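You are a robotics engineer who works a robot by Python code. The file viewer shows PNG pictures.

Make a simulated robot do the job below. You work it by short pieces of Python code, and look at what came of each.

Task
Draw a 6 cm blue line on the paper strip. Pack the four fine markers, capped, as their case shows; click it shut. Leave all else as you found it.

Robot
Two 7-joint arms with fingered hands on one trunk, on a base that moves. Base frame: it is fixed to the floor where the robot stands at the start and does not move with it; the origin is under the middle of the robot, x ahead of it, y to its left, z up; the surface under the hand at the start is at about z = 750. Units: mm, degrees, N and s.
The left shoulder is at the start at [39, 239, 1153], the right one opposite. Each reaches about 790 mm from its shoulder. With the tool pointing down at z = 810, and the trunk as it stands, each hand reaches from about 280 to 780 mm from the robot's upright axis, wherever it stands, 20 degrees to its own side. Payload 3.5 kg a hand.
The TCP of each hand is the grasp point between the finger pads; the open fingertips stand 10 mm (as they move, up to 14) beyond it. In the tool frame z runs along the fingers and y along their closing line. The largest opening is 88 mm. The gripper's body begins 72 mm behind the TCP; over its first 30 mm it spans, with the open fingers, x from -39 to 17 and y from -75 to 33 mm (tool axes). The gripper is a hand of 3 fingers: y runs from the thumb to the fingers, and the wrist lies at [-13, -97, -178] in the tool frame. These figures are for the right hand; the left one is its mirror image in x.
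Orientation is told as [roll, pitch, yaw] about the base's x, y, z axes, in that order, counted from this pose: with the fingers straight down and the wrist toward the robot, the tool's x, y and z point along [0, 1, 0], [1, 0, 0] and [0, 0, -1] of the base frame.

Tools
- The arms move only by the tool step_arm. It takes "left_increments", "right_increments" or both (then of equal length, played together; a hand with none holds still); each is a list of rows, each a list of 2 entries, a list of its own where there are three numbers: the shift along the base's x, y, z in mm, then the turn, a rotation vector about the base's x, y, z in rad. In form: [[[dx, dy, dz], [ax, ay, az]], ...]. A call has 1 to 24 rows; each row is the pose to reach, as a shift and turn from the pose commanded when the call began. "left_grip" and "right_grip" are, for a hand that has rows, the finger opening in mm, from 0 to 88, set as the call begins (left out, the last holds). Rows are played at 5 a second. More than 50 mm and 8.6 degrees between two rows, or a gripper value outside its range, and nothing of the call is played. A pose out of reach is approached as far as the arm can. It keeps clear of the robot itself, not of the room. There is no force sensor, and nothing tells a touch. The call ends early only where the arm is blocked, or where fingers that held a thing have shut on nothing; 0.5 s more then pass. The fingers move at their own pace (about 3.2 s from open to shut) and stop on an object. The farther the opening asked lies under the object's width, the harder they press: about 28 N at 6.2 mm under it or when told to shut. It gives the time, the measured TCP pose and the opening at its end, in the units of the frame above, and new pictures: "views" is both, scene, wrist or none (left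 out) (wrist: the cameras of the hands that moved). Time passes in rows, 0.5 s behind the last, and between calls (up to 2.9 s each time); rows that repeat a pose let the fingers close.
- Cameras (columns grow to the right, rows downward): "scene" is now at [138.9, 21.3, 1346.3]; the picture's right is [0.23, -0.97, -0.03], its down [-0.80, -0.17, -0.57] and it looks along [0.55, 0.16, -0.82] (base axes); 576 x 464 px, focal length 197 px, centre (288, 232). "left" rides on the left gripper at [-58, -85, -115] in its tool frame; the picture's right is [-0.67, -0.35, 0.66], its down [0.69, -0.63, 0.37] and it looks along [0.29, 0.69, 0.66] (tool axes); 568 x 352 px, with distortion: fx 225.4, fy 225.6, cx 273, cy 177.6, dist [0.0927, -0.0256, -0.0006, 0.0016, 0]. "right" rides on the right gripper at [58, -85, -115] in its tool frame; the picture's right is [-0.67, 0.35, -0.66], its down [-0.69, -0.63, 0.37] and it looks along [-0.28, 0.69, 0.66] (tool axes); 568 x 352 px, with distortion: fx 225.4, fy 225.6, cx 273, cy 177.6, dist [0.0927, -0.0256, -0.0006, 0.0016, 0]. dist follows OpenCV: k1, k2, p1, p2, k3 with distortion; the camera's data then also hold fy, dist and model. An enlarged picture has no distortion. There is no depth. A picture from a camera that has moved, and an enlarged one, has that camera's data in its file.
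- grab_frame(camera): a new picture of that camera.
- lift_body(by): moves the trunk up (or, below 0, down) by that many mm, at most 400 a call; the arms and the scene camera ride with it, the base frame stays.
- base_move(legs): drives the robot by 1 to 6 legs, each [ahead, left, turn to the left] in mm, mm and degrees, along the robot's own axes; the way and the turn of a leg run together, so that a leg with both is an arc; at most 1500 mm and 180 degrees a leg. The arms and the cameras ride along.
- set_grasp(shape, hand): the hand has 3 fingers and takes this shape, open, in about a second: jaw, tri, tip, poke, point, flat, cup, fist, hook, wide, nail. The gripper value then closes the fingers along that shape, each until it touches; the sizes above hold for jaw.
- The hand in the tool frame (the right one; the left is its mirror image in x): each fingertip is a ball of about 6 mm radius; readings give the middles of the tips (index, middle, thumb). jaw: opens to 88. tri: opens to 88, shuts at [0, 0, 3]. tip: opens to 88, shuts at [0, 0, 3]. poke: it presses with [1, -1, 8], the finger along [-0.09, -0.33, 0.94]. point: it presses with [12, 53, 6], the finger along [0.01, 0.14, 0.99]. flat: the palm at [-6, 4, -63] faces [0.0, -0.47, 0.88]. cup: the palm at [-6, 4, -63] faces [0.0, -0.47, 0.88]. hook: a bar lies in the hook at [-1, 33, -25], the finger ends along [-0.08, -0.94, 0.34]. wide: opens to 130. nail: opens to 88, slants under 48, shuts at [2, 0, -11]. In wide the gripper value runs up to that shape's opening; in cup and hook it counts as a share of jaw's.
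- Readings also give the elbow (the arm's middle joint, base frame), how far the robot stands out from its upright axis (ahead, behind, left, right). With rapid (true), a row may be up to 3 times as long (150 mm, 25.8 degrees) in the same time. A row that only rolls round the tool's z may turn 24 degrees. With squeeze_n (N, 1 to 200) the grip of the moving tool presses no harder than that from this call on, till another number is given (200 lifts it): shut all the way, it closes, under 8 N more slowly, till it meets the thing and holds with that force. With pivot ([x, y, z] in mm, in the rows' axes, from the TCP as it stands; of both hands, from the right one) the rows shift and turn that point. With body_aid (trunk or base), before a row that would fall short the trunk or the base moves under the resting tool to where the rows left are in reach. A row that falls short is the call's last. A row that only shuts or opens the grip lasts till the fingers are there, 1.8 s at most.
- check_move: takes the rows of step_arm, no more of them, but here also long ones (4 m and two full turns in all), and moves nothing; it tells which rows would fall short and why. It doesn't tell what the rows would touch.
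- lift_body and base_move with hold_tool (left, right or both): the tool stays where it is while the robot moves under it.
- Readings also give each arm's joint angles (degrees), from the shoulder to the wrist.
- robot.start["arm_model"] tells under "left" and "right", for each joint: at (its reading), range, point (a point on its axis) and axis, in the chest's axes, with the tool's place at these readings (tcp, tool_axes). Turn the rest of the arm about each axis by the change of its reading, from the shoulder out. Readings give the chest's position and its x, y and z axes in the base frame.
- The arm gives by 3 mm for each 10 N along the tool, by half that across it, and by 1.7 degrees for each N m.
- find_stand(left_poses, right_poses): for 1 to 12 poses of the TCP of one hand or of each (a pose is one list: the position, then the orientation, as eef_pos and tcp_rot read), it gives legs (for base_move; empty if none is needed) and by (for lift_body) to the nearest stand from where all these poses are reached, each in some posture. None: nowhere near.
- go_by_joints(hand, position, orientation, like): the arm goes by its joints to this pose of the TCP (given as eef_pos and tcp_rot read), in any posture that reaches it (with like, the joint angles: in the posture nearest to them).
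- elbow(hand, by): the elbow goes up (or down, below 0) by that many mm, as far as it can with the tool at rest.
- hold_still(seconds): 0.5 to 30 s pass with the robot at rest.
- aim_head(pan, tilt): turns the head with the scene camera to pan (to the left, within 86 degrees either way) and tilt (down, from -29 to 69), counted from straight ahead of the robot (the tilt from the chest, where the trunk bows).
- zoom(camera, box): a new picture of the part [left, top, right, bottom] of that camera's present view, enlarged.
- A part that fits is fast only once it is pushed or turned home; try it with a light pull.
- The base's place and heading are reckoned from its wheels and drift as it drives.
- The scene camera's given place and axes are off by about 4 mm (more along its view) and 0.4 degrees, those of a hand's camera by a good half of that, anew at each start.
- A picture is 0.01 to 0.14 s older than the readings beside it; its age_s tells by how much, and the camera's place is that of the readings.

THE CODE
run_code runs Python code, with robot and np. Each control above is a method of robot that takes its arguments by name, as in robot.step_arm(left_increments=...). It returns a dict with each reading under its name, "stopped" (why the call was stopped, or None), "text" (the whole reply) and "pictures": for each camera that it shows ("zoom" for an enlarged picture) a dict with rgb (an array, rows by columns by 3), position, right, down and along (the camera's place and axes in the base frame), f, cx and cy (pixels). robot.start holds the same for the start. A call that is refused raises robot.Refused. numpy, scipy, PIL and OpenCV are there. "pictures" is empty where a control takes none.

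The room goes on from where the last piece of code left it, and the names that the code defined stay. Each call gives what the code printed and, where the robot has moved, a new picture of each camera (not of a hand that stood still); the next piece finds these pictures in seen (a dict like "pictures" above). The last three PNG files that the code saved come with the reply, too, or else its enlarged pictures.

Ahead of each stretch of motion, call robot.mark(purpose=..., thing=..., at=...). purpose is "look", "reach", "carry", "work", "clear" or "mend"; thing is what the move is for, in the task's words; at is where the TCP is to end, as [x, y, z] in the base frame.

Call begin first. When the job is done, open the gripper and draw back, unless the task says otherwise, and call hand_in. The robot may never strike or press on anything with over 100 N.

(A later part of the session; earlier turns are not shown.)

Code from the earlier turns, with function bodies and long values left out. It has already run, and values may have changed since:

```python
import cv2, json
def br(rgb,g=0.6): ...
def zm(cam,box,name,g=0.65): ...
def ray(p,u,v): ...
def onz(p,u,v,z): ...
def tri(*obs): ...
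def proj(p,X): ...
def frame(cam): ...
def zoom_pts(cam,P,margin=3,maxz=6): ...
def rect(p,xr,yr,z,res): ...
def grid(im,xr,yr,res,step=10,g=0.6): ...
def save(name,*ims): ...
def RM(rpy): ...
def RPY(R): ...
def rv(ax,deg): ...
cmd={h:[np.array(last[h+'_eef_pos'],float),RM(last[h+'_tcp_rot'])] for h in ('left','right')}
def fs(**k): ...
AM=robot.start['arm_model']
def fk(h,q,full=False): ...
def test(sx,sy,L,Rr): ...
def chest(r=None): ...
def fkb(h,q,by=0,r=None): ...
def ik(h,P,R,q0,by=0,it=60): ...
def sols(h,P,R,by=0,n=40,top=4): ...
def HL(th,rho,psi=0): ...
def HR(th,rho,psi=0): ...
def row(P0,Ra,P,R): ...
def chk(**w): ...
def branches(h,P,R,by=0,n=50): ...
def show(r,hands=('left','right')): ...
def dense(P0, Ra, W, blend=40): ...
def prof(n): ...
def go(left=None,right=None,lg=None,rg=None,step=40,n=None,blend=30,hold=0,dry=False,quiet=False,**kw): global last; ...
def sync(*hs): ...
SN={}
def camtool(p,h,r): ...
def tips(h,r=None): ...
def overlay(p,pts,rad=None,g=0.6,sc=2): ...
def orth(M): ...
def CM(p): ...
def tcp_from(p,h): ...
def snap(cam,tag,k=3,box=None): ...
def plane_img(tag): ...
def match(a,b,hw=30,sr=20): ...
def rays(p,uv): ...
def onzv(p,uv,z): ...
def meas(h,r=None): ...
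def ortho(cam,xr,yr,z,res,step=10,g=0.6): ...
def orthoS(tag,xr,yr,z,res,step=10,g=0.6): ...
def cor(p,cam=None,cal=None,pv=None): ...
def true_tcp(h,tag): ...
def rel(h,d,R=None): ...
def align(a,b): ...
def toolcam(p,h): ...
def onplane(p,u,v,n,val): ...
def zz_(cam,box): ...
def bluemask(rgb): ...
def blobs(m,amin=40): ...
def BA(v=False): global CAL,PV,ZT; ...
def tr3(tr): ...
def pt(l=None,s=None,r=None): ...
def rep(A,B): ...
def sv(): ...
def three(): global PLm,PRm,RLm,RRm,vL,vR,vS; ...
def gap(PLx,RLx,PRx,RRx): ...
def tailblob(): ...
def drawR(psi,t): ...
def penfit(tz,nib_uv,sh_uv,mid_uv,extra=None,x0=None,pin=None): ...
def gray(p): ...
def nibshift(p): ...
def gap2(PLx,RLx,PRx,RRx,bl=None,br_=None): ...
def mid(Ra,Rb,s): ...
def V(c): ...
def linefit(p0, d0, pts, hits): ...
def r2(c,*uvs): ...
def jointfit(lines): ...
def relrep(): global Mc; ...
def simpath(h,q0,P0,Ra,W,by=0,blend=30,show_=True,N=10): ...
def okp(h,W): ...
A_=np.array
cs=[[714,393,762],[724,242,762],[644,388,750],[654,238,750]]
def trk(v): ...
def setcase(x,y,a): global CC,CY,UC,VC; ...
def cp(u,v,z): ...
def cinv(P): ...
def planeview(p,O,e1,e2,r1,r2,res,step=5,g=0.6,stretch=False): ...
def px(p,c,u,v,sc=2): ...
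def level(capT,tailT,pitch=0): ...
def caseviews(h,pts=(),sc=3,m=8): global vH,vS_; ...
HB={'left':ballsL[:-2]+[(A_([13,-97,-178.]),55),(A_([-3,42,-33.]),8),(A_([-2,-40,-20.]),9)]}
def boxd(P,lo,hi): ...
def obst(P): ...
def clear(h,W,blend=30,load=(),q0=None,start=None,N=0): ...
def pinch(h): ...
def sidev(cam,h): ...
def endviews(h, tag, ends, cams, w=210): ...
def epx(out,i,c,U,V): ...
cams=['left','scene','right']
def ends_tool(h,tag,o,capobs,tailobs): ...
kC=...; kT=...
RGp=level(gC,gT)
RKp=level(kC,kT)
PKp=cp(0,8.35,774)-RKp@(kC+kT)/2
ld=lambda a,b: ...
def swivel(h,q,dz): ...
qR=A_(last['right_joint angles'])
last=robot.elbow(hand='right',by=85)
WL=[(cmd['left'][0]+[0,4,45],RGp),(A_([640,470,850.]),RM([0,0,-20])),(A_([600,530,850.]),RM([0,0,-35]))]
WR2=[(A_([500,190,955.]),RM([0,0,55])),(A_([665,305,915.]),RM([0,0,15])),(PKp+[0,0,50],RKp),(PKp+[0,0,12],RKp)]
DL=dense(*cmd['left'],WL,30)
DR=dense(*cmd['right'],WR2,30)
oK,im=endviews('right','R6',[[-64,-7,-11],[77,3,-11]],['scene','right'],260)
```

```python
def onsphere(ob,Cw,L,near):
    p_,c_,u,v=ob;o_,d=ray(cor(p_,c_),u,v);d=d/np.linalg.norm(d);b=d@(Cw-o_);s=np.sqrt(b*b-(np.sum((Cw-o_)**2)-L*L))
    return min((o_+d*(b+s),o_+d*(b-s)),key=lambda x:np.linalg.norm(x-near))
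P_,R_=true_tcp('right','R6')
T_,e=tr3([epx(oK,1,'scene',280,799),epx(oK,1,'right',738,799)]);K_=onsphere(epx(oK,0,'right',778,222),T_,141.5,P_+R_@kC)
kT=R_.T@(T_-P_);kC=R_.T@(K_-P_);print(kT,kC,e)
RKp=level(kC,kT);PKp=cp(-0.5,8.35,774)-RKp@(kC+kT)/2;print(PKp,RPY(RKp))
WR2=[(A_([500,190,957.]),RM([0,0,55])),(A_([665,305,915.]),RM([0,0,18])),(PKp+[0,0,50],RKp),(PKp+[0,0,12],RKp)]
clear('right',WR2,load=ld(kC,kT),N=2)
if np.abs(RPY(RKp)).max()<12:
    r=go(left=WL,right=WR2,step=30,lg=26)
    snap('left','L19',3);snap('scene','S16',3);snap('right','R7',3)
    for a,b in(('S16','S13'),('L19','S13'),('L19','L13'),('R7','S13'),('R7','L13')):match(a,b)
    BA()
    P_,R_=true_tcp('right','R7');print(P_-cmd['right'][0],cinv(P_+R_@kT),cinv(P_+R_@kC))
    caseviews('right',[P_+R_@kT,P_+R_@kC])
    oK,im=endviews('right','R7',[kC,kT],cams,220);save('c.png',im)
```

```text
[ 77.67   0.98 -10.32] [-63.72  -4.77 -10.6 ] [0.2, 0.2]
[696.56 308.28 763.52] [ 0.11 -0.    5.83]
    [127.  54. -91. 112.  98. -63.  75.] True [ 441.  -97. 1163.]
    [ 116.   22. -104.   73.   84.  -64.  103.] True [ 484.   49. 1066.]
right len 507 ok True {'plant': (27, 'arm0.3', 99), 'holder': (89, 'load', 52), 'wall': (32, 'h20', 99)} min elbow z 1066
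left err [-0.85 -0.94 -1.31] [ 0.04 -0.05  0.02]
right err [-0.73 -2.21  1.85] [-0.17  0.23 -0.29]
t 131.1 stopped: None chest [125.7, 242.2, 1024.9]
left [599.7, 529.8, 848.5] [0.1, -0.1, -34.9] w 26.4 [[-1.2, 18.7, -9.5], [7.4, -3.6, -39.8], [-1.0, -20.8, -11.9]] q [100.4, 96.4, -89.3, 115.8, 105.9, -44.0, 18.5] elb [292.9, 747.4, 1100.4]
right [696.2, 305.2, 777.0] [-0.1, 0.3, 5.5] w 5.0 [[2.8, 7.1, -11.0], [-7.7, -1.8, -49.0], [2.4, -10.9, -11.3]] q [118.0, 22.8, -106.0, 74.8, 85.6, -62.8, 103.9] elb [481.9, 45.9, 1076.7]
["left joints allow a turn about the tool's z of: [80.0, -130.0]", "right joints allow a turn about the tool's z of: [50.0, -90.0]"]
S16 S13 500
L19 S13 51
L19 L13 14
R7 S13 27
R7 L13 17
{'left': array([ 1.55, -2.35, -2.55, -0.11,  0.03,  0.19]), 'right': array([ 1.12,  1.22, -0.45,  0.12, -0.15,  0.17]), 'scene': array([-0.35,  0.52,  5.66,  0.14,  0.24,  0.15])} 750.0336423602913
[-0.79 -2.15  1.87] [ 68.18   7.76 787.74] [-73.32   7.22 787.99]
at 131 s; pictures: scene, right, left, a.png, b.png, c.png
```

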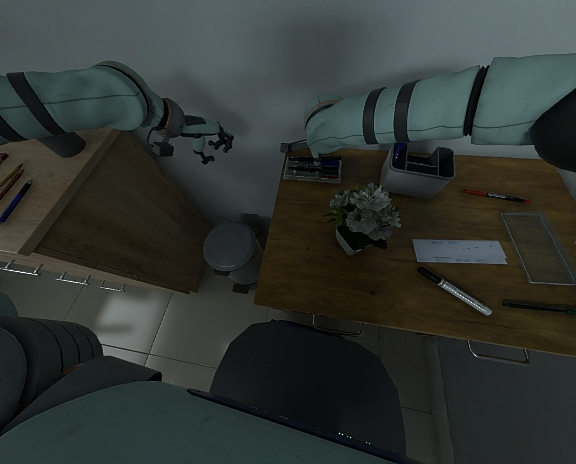

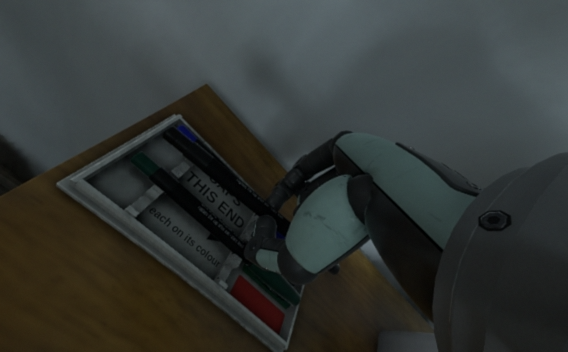

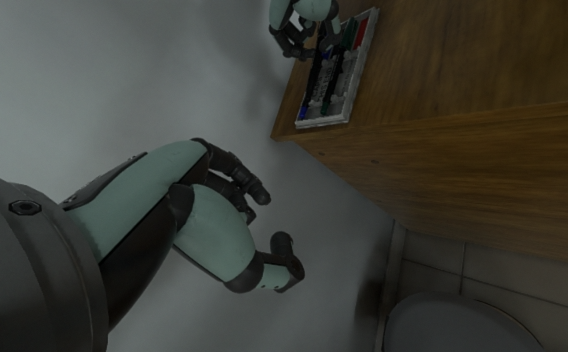

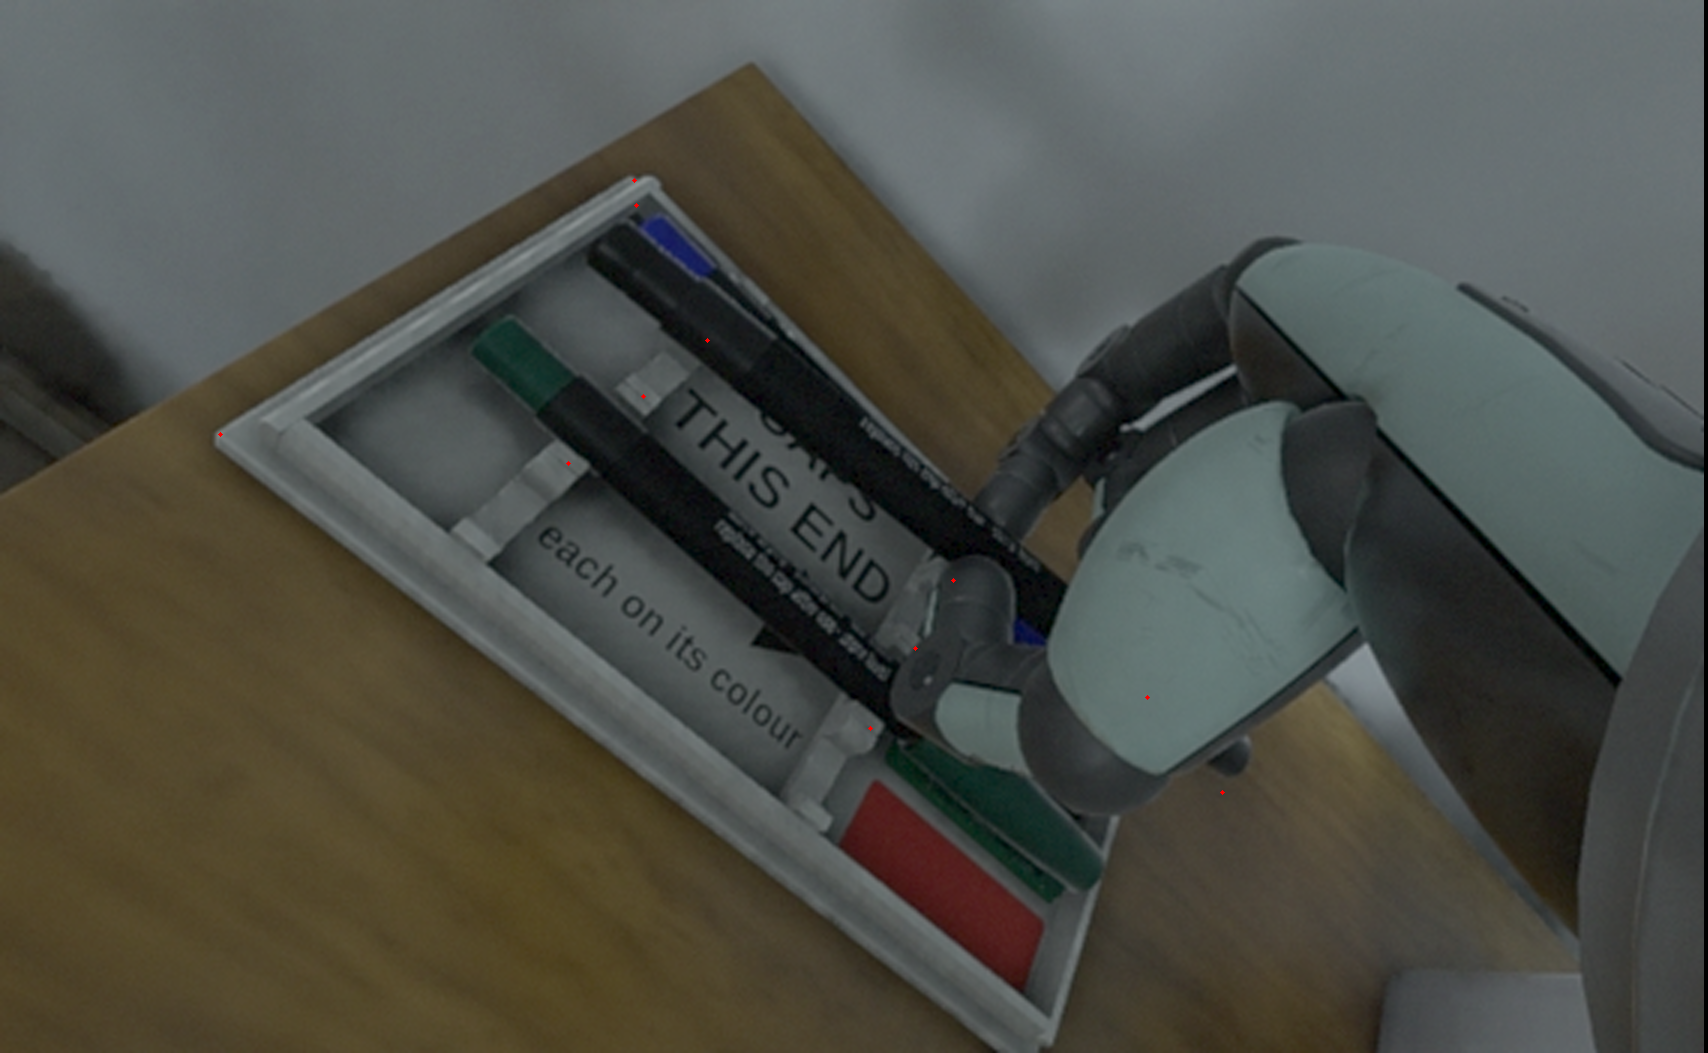

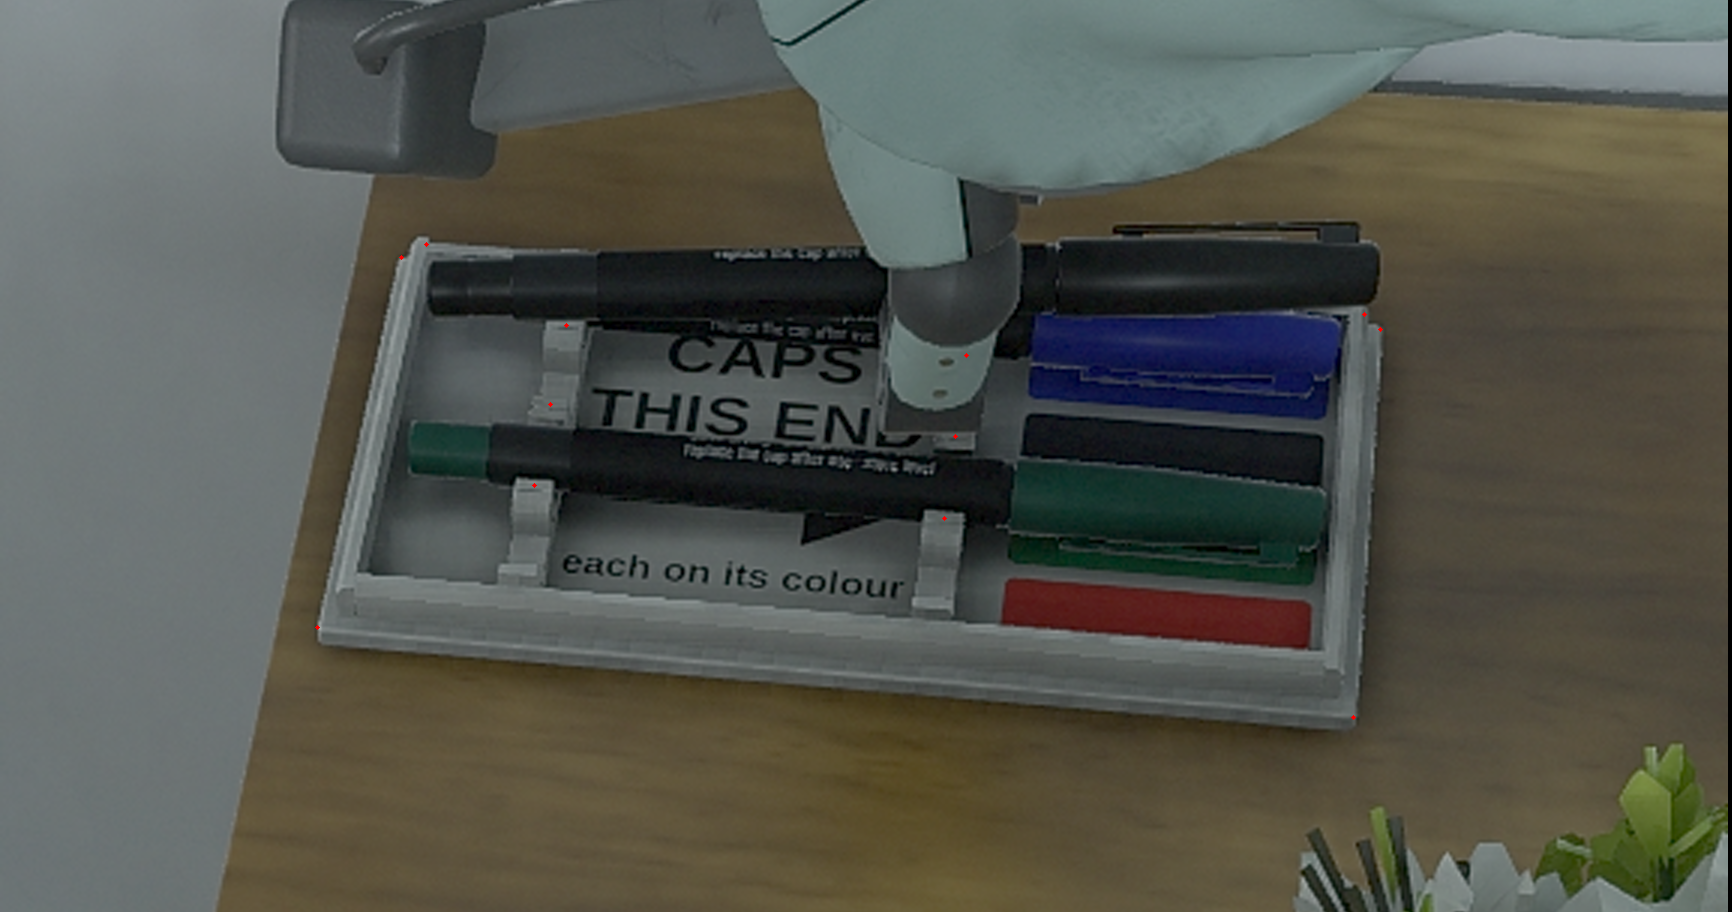

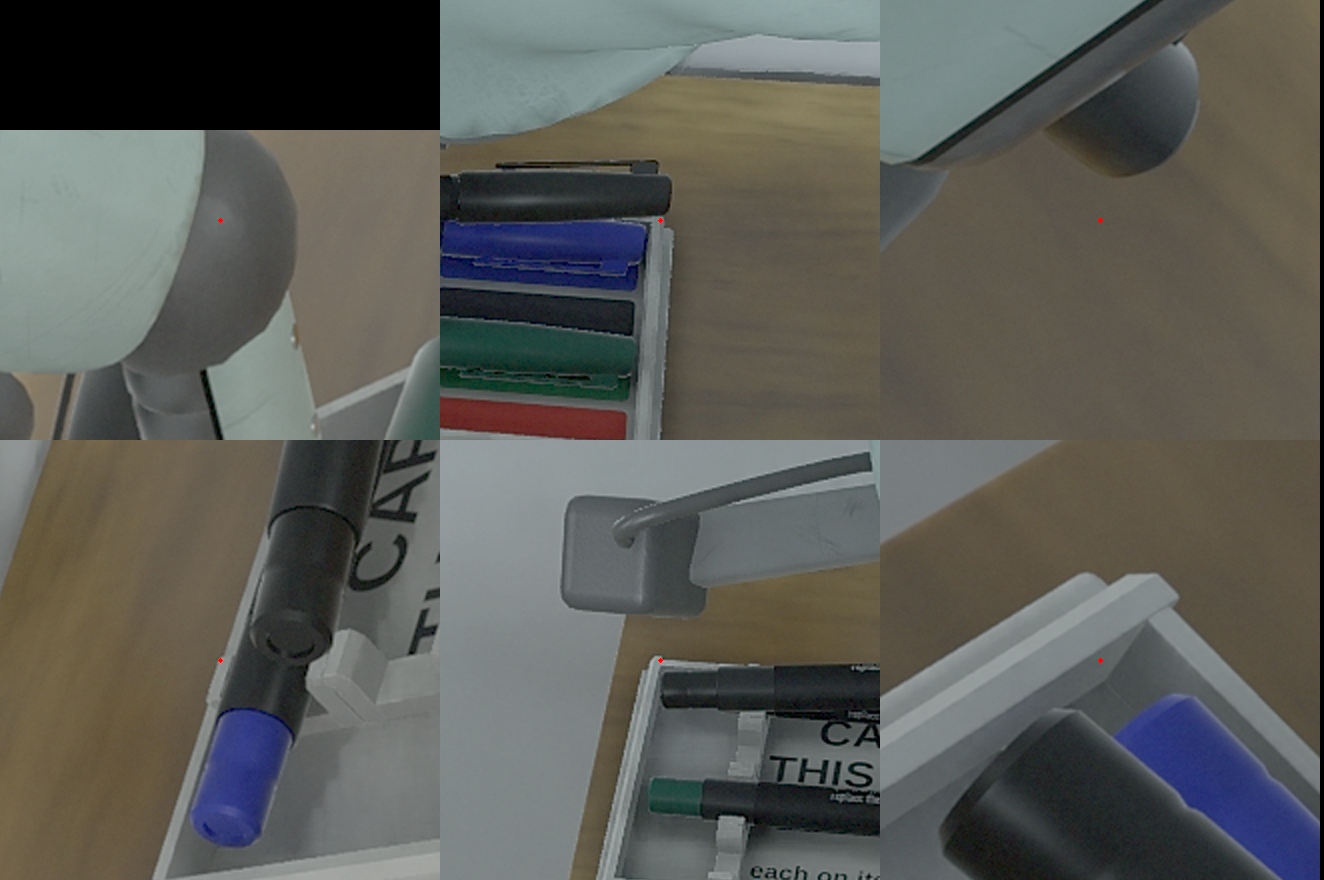

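```python
kC,kT=ends_tool('right','R7',oK,dict(scene=(667,194),right=(1143,110)),dict(left=(291,637),scene=(665,689),right=(1003,775)))
RKp=level(kC,kT);PKp=cp(-0.5,8.35,774)-RKp@(kC+kT)/2;print(PKp,RPY(RKp),[cinv(PKp+RKp@A_(t)) for t in last['right_fingertips']])
def corr(h,tag,P,R):
    P_,R_=true_tcp(h,tag);return [(cmd[h][0]+P-P_,R@R_.T@cmd[h][1])]
r=go(right=corr('right','R7',PKp,RKp),n=4)
snap('right','R8',3);match('R8','R7');match('R8','S13');BA()
P_,R_=true_tcp('right','R8');print(cinv(P_+R_@kT),cinv(P_+R_@kC))
caseviews('right',[P_+R_@kT,P_+R_@kC])
oK,im=endviews('right','R8',[kC,kT],cams,220);save('c.png',im)
```

```text
[-64.76   2.79 -11.33] [0.0, 0.0] [-74.08  14.81 788.7 ]
[76.   -6.71 -9.3 ] [0.1, 0.4, 0.4] [ 66.23   0.14 786.74]
len 141.0934130614019
[695.89 309.52 763.61] [ 0.83  0.03 -0.36] [array([ -3.94,  17.2 , 774.64]), array([-14.36,   7.59, 812.49]), array([ -3.13,  -0.79, 774.95])]
right err [-1.49 -1.93  2.67] [-0.05  0.39 -0.13]
t 132.3 stopped: None chest [125.8, 242.3, 1024.9]
right [696.6, 308.4, 764.9] [0.8, 0.4, -0.3] w 5.2 [[2.8, 7.1, -11.0], [-7.7, -1.8, -49.0], [2.4, -11.1, -12.5]] q [117.2, 20.2, -107.0, 72.6, 86.0, -65.4, 111.0] elb [482.3, 59.6, 1071.7]
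["right joints allow a turn about the tool's z of: [40.0, -100.0]"]
R8 R7 20
R8 S13 22
{'left': array([ 1.53, -2.36, -2.53, -0.12,  0.02,  0.18]), 'right': array([ 1.13,  1.29, -0.42,  0.13, -0.15,  0.16]), 'scene': array([-0.3 ,  0.49,  5.65,  0.14,  0.23,  0.14])} 750.0467170634656
[ 70.03   7.38 774.61] [-71.07   7.61 774.59]
at 132 s; pictures: scene, right, a.png, b.png, c.png
```

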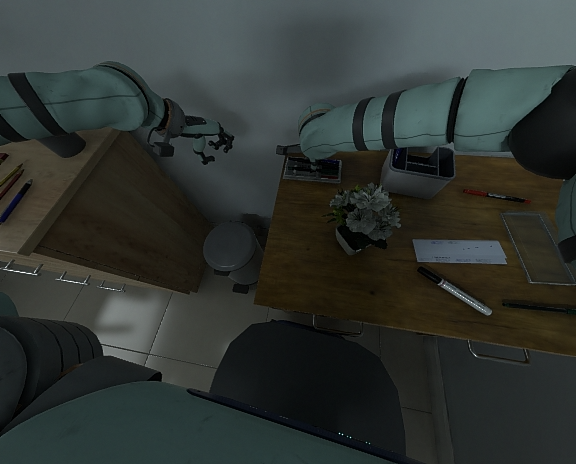

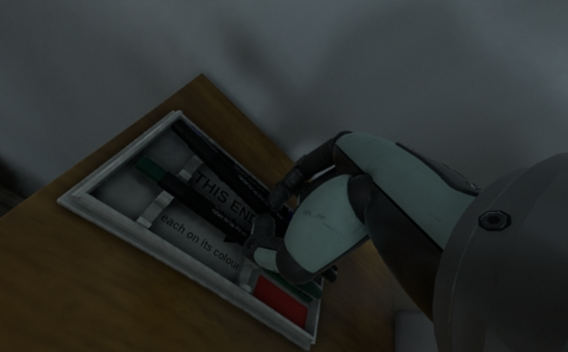

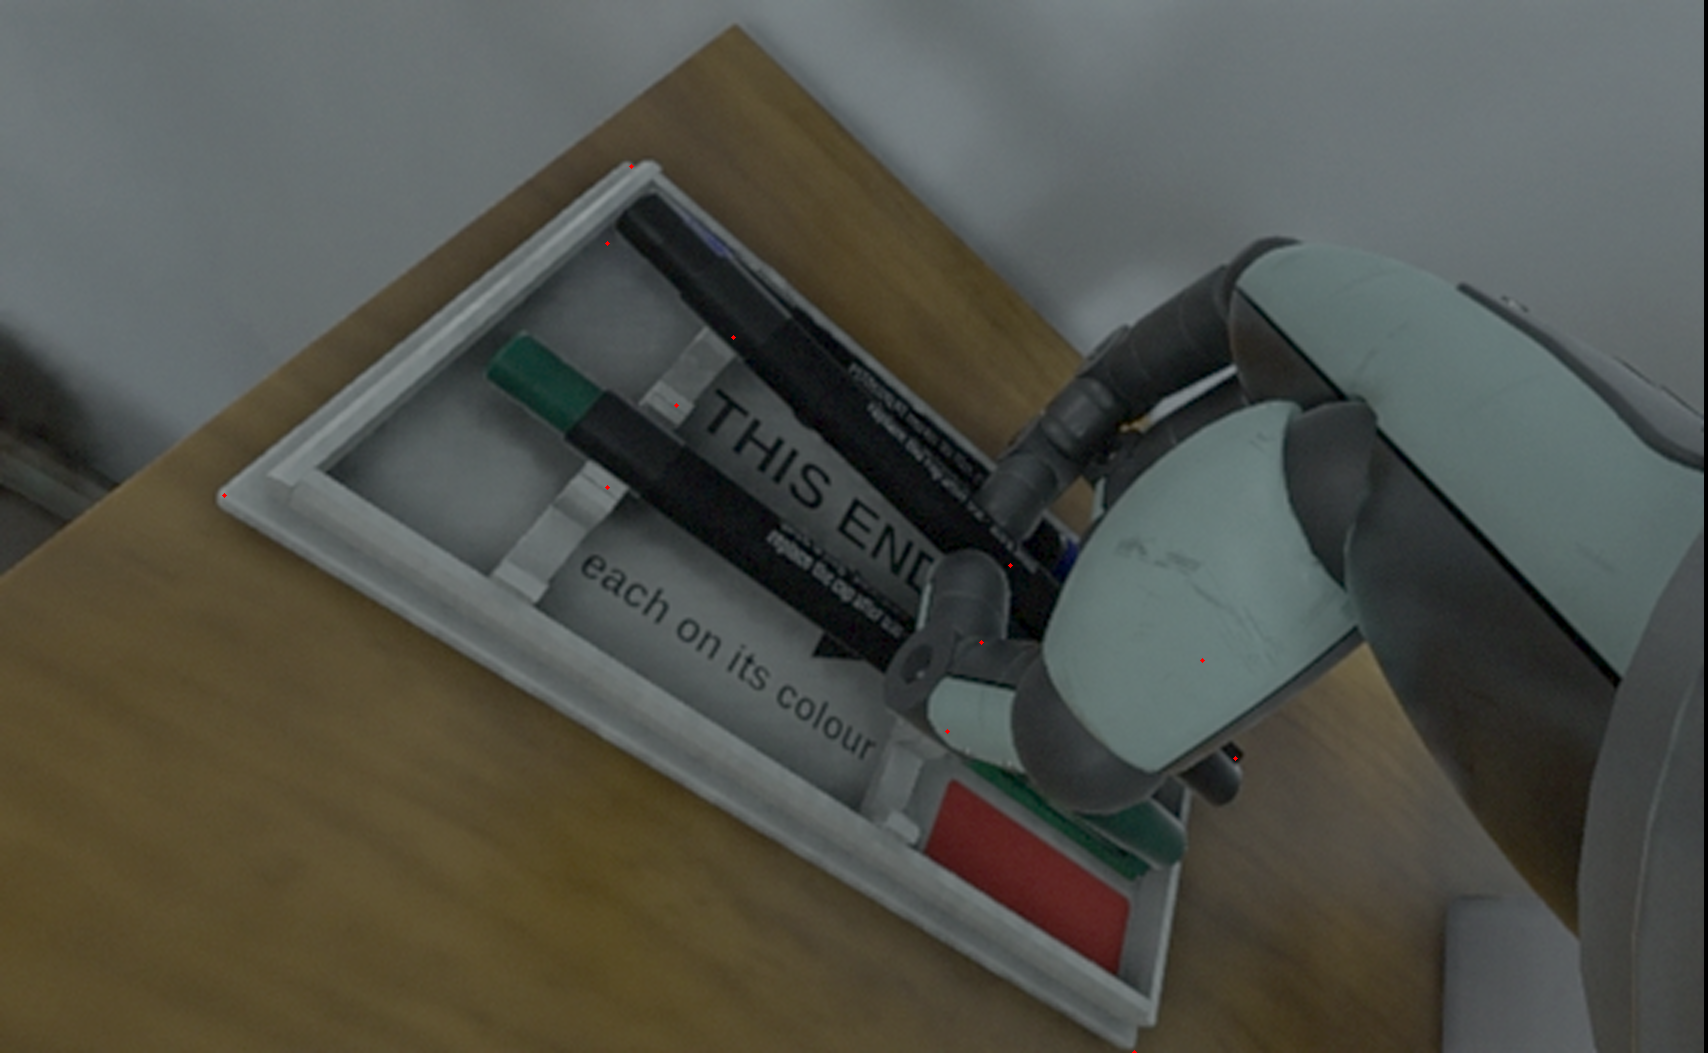

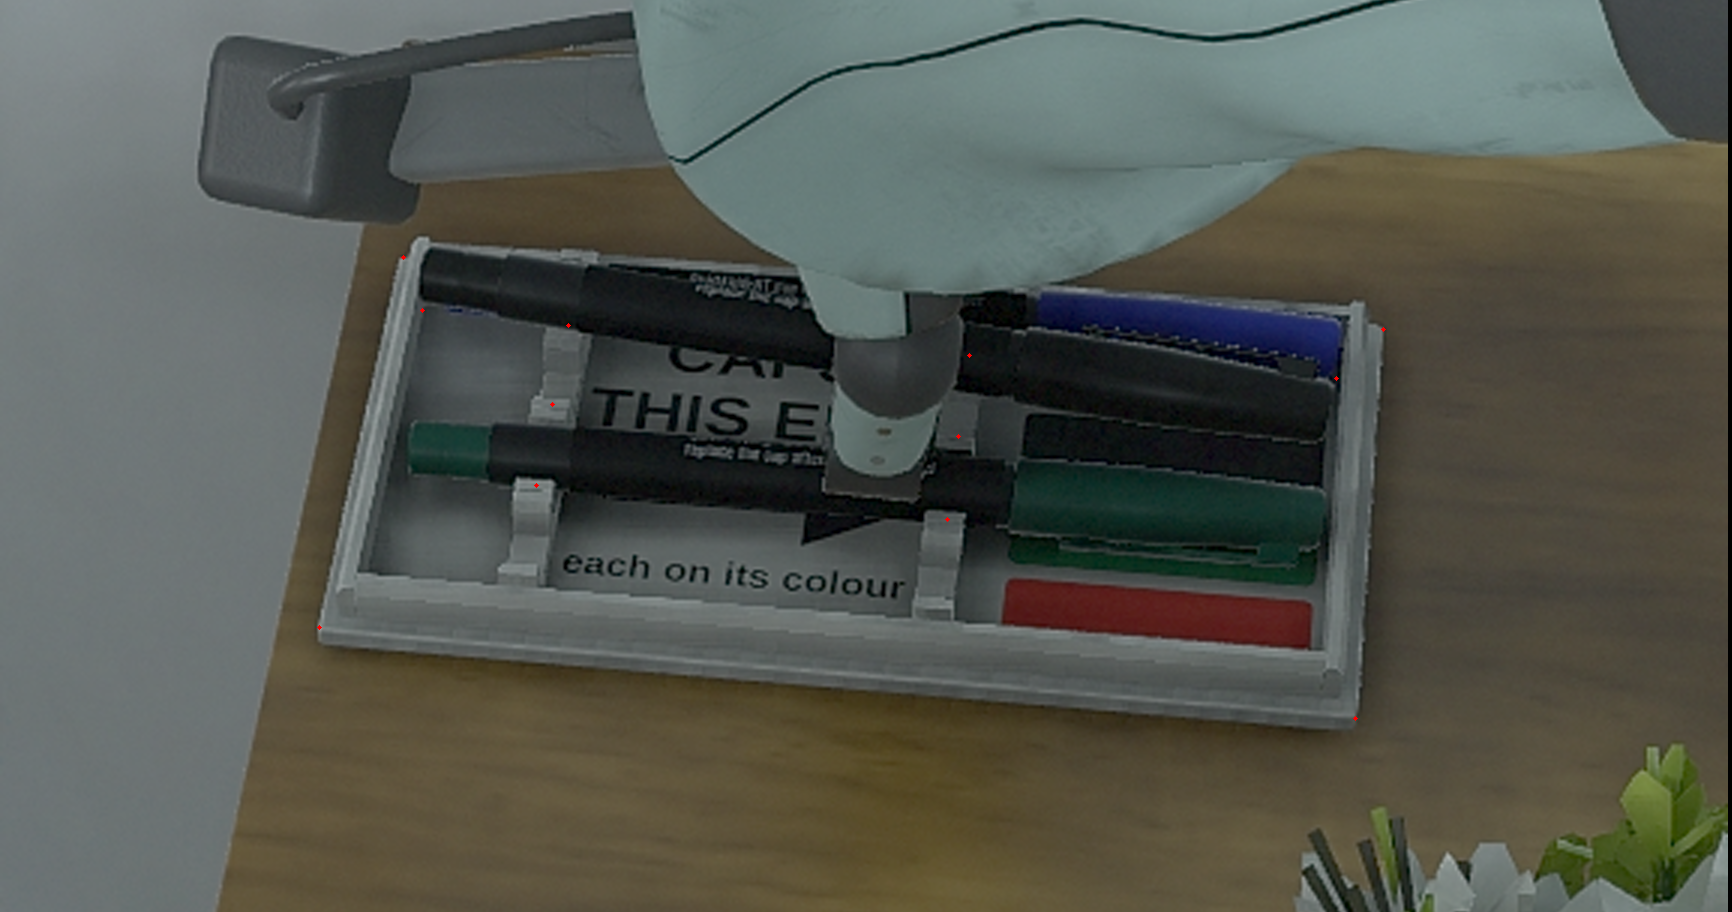

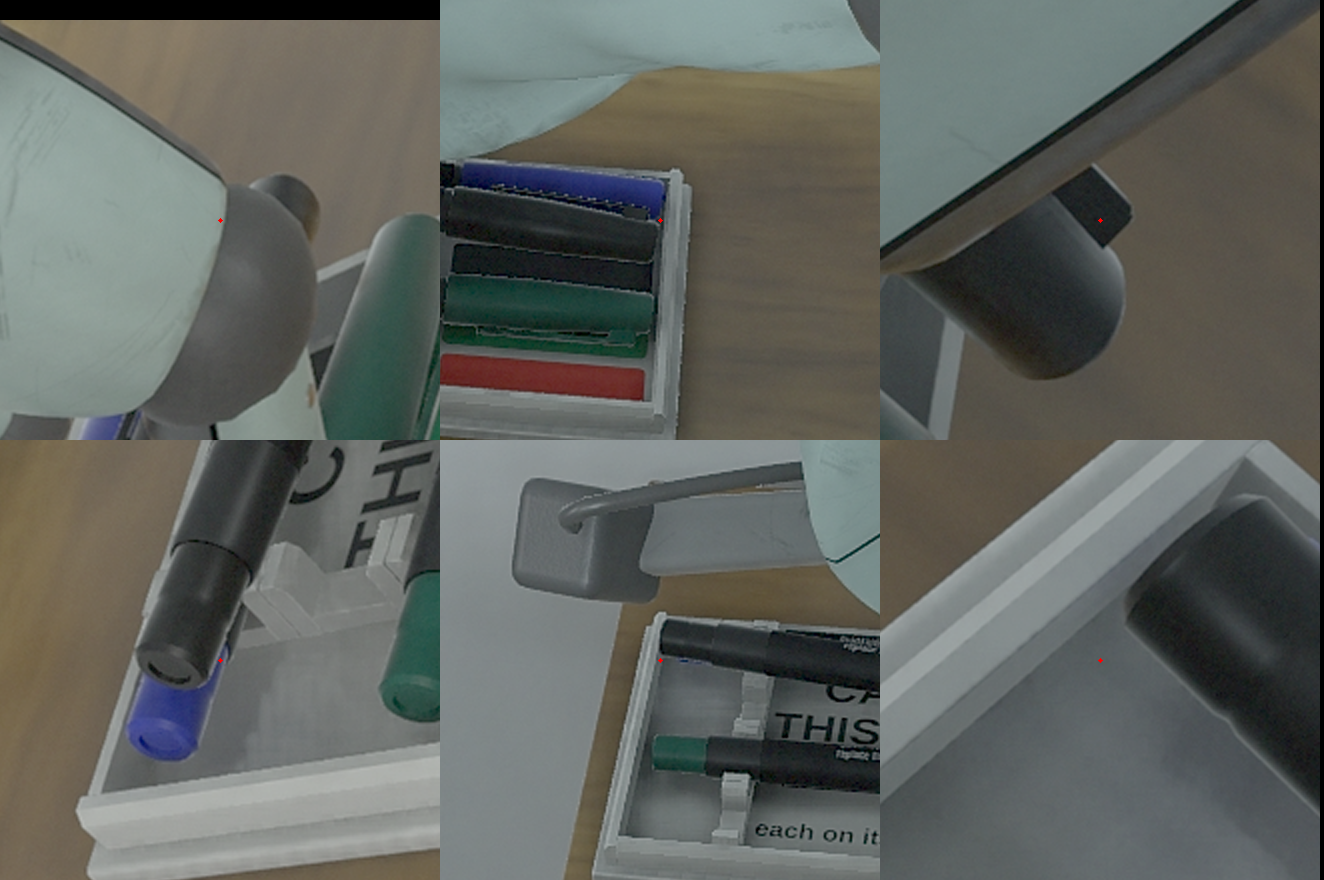

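```python
kC2,kT2=ends_tool('right','R8',oK,dict(scene=(656,243),right=(1066,312)),dict(left=(173,665),scene=(662,637),right=(1187,550)))
mC,mT=0.4*kC+0.6*kC2,0.4*kT+0.6*kT2
RKp=level(mC,mT);PKp=cp(-0.5,8.35,773.8)-RKp@(mC+mT)/2;print(PKp,RPY(RKp))
r=go(right=corr('right','R8',PKp,RKp),n=2)
r=go(right=rel('right',[0,0,0]),n=1,rg=20)
caseviews('right',[cp(-71.2,8.35,763),cp(70.2,8.35,763)])
save('c.png',overlay(cor(zoom_pts('left',cs,8),'left'),[cp(-71.2,8.35,763),cp(70.2,8.35,763)],sc=3))
```

```text
[-64.67  -3.06 -10.08] [0.0, 0.0] [-70.58   1.78 773.37]
[ 77.04  -1.1  -11.04] [0.6, 0.0, 0.6] [ 70.67  13.05 776.34]
len 141.73363103706117
[696.25 309.16 763.33] [0.1  0.   2.44]
right err [-1.76 -1.18  3.59] [-0.17  0.27 -0.24]
t 133.1 stopped: None chest [125.8, 242.3, 1024.9]
right [696.3, 310.4, 763.7] [-0.1, -0.1, 2.3] w 5.2 [[2.8, 7.1, -11.0], [-7.7, -1.8, -49.0], [2.4, -11.1, -12.5]] q [117.0, 20.4, -106.8, 72.7, 84.9, -64.4, 108.4] elb [480.4, 59.9, 1067.9]
["right joints allow a turn about the tool's z of: [40.0, -100.0]"]
right err [-1.69 -1.43  3.59] [-0.18  0.27 -0.27]
t 134.5 stopped: None chest [125.8, 242.3, 1024.9]
right [696.4, 310.1, 763.8] [-0.1, -0.1, 2.3] w 20.2 [[1.4, 16.1, -11.1], [-7.1, -2.6, -40.2], [2.7, -16.8, -10.6]] q [117.0, 20.4, -106.8, 72.7, 84.9, -64.4, 108.4] elb [480.4, 59.9, 1067.9]
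["right joints allow a turn about the tool's z of: [40.0, -100.0]"]
at 135 s; pictures: scene, right, a.png, b.png, c.png
```

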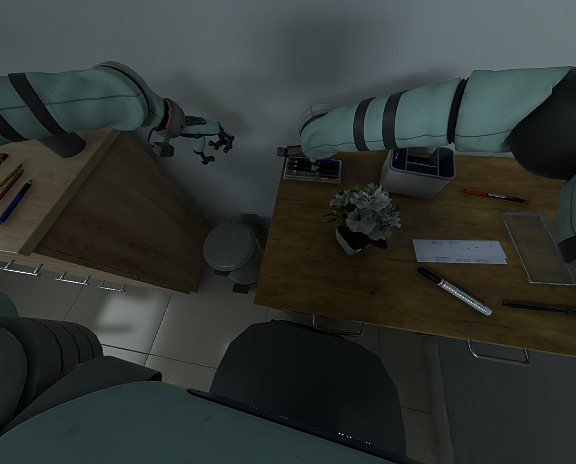

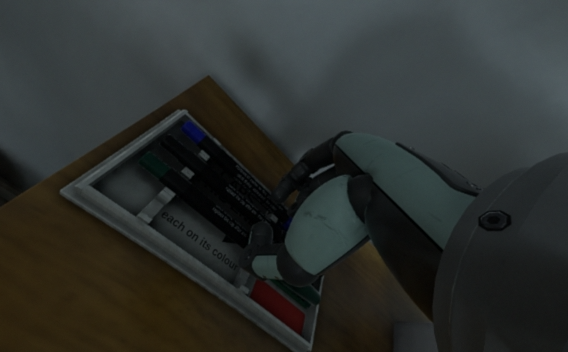

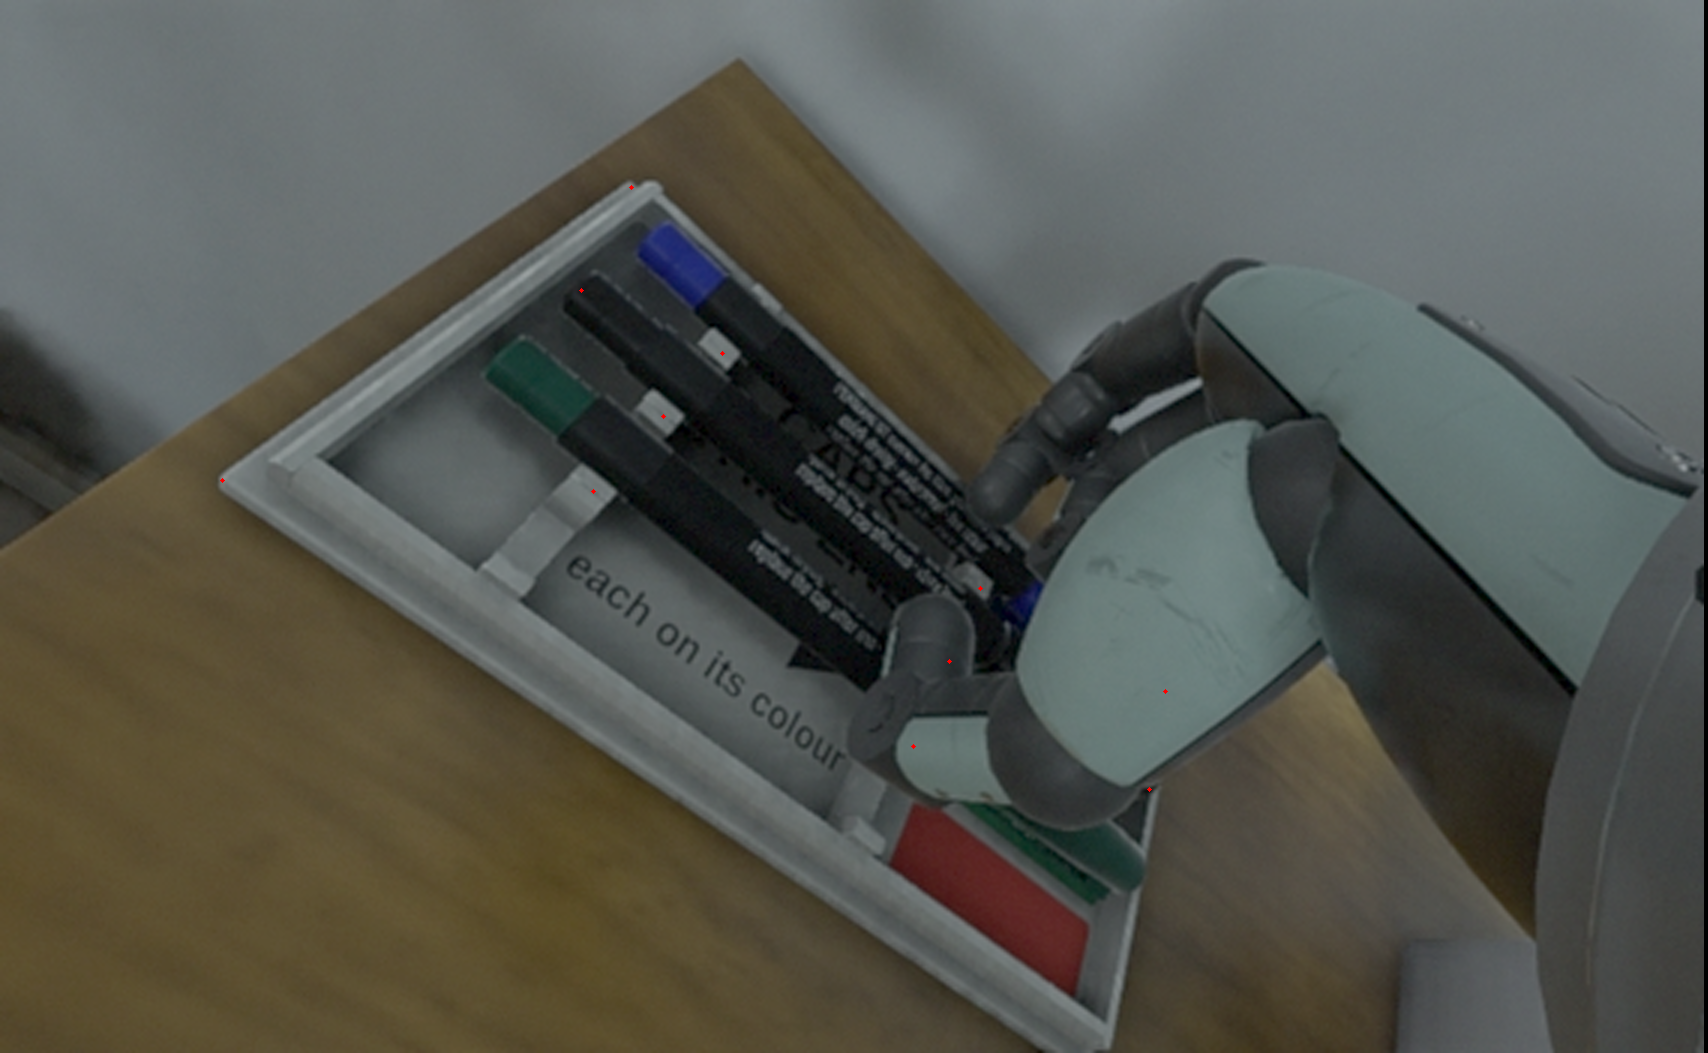

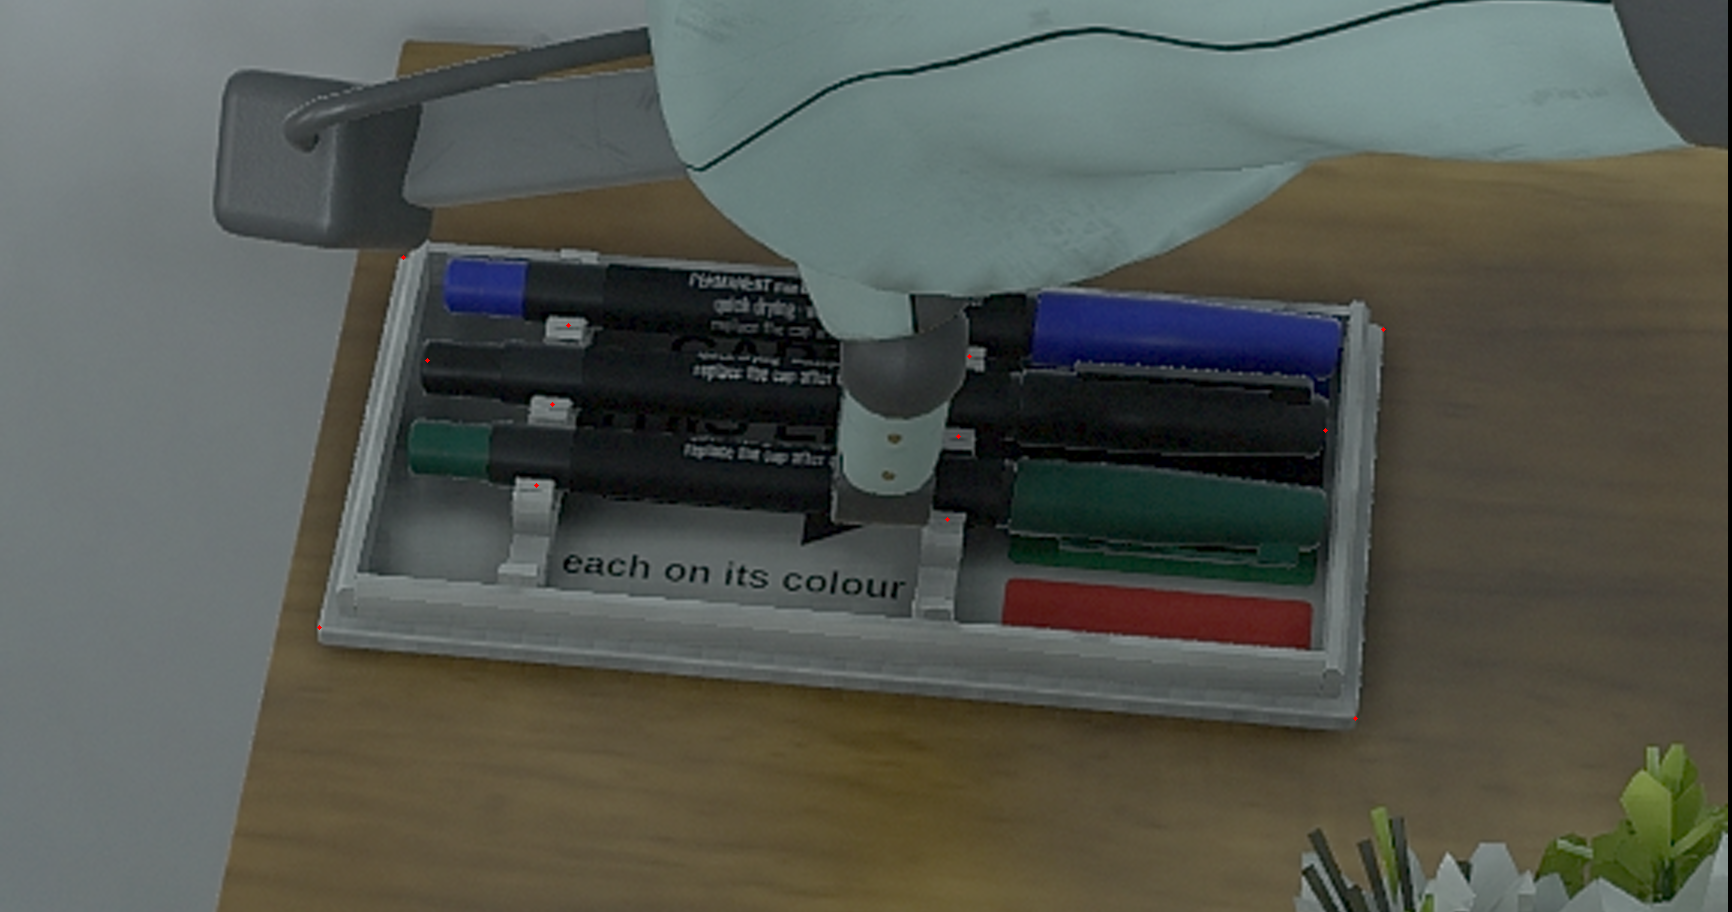

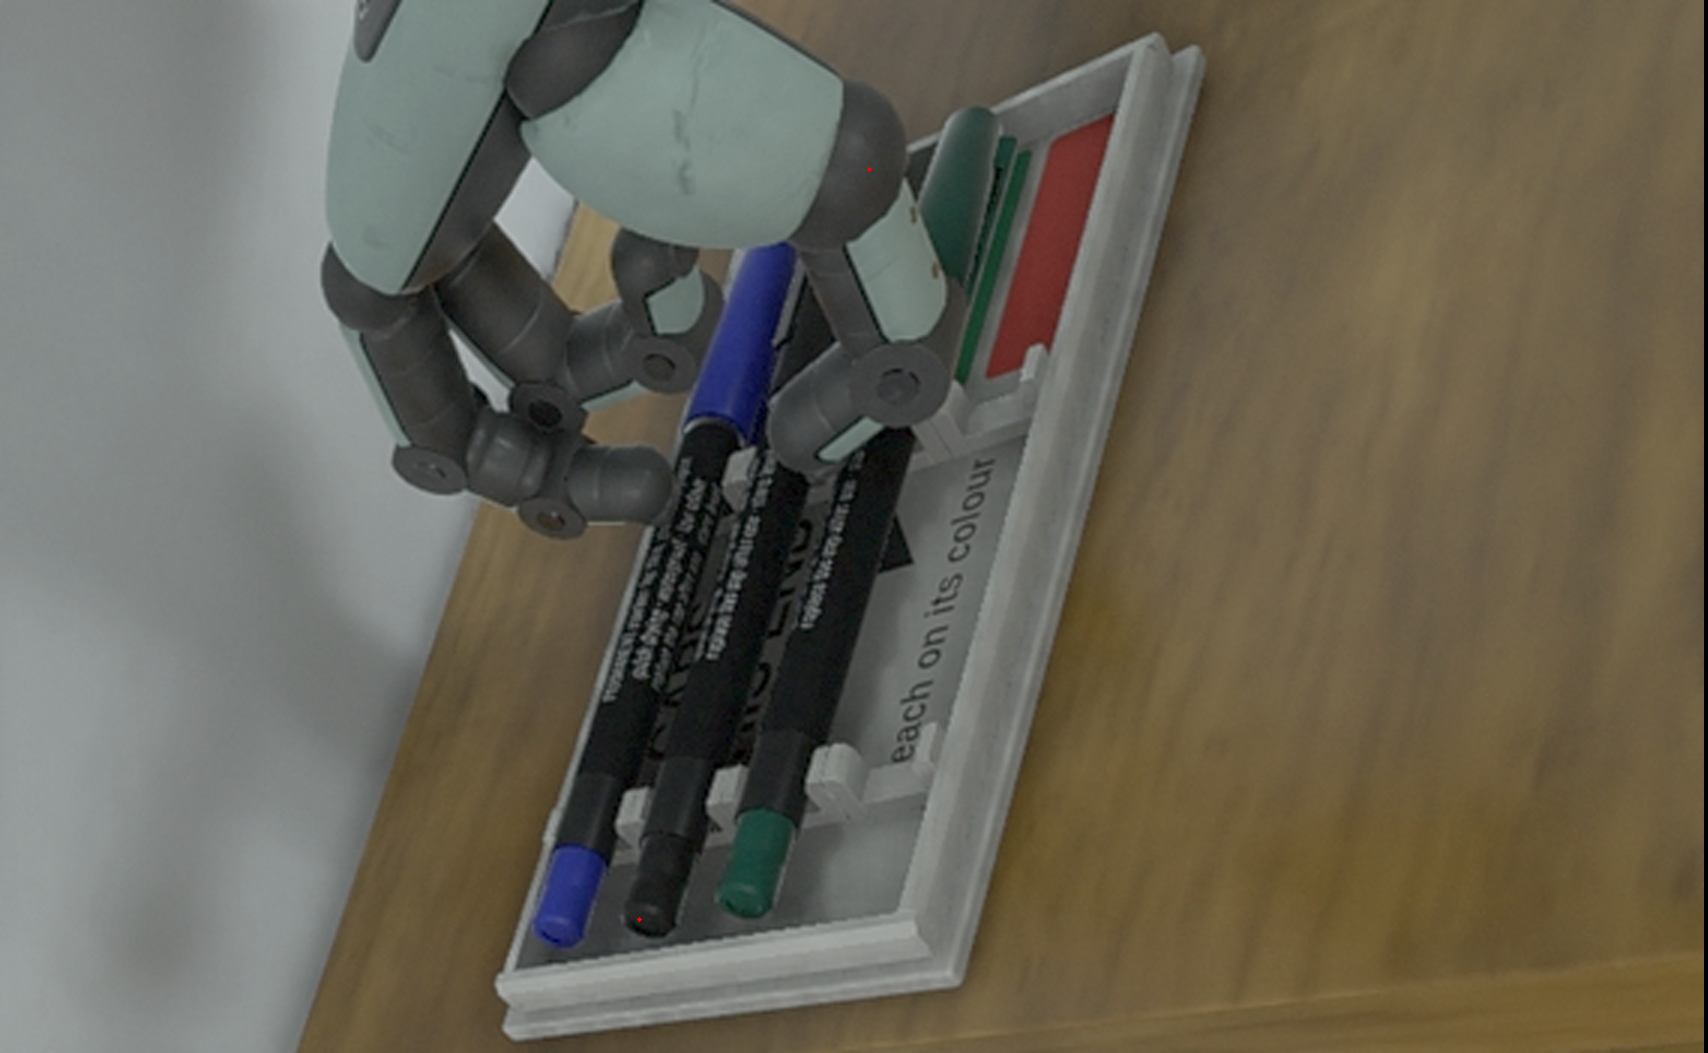

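```python
snap('scene','S17',3);match('S17','S16');match('S17','S10');BA()
save('a.png',ortho('scene',(650,710),(-235,-50),755.4,0.15)[0])
lc=[[465,-172,750],[479,-256,750],[642,-231,750],[629,-148,750]]
zl={'S17':zoom_pts('scene',lc+[[642,-231,775]],4)}
save('b.png',overlay(cor(zl['S17'],'scene'),lc,sc=3,g=0.5))
p=cor(SN['S10']);save('c.png',br(p['rgb'],0.6)[500:1392,1000:1728])
```

```text
S17 S16 608
S17 S10 429
{'left': array([ 1.53, -2.36, -2.53, -0.12,  0.02,  0.18]), 'right': array([ 1.13,  1.29, -0.42,  0.13, -0.15,  0.16]), 'scene': array([-0.29,  0.51,  5.64,  0.14,  0.23,  0.14])} 750.0452144200834
at 135 s; pictures: a.png, b.png, c.png
```

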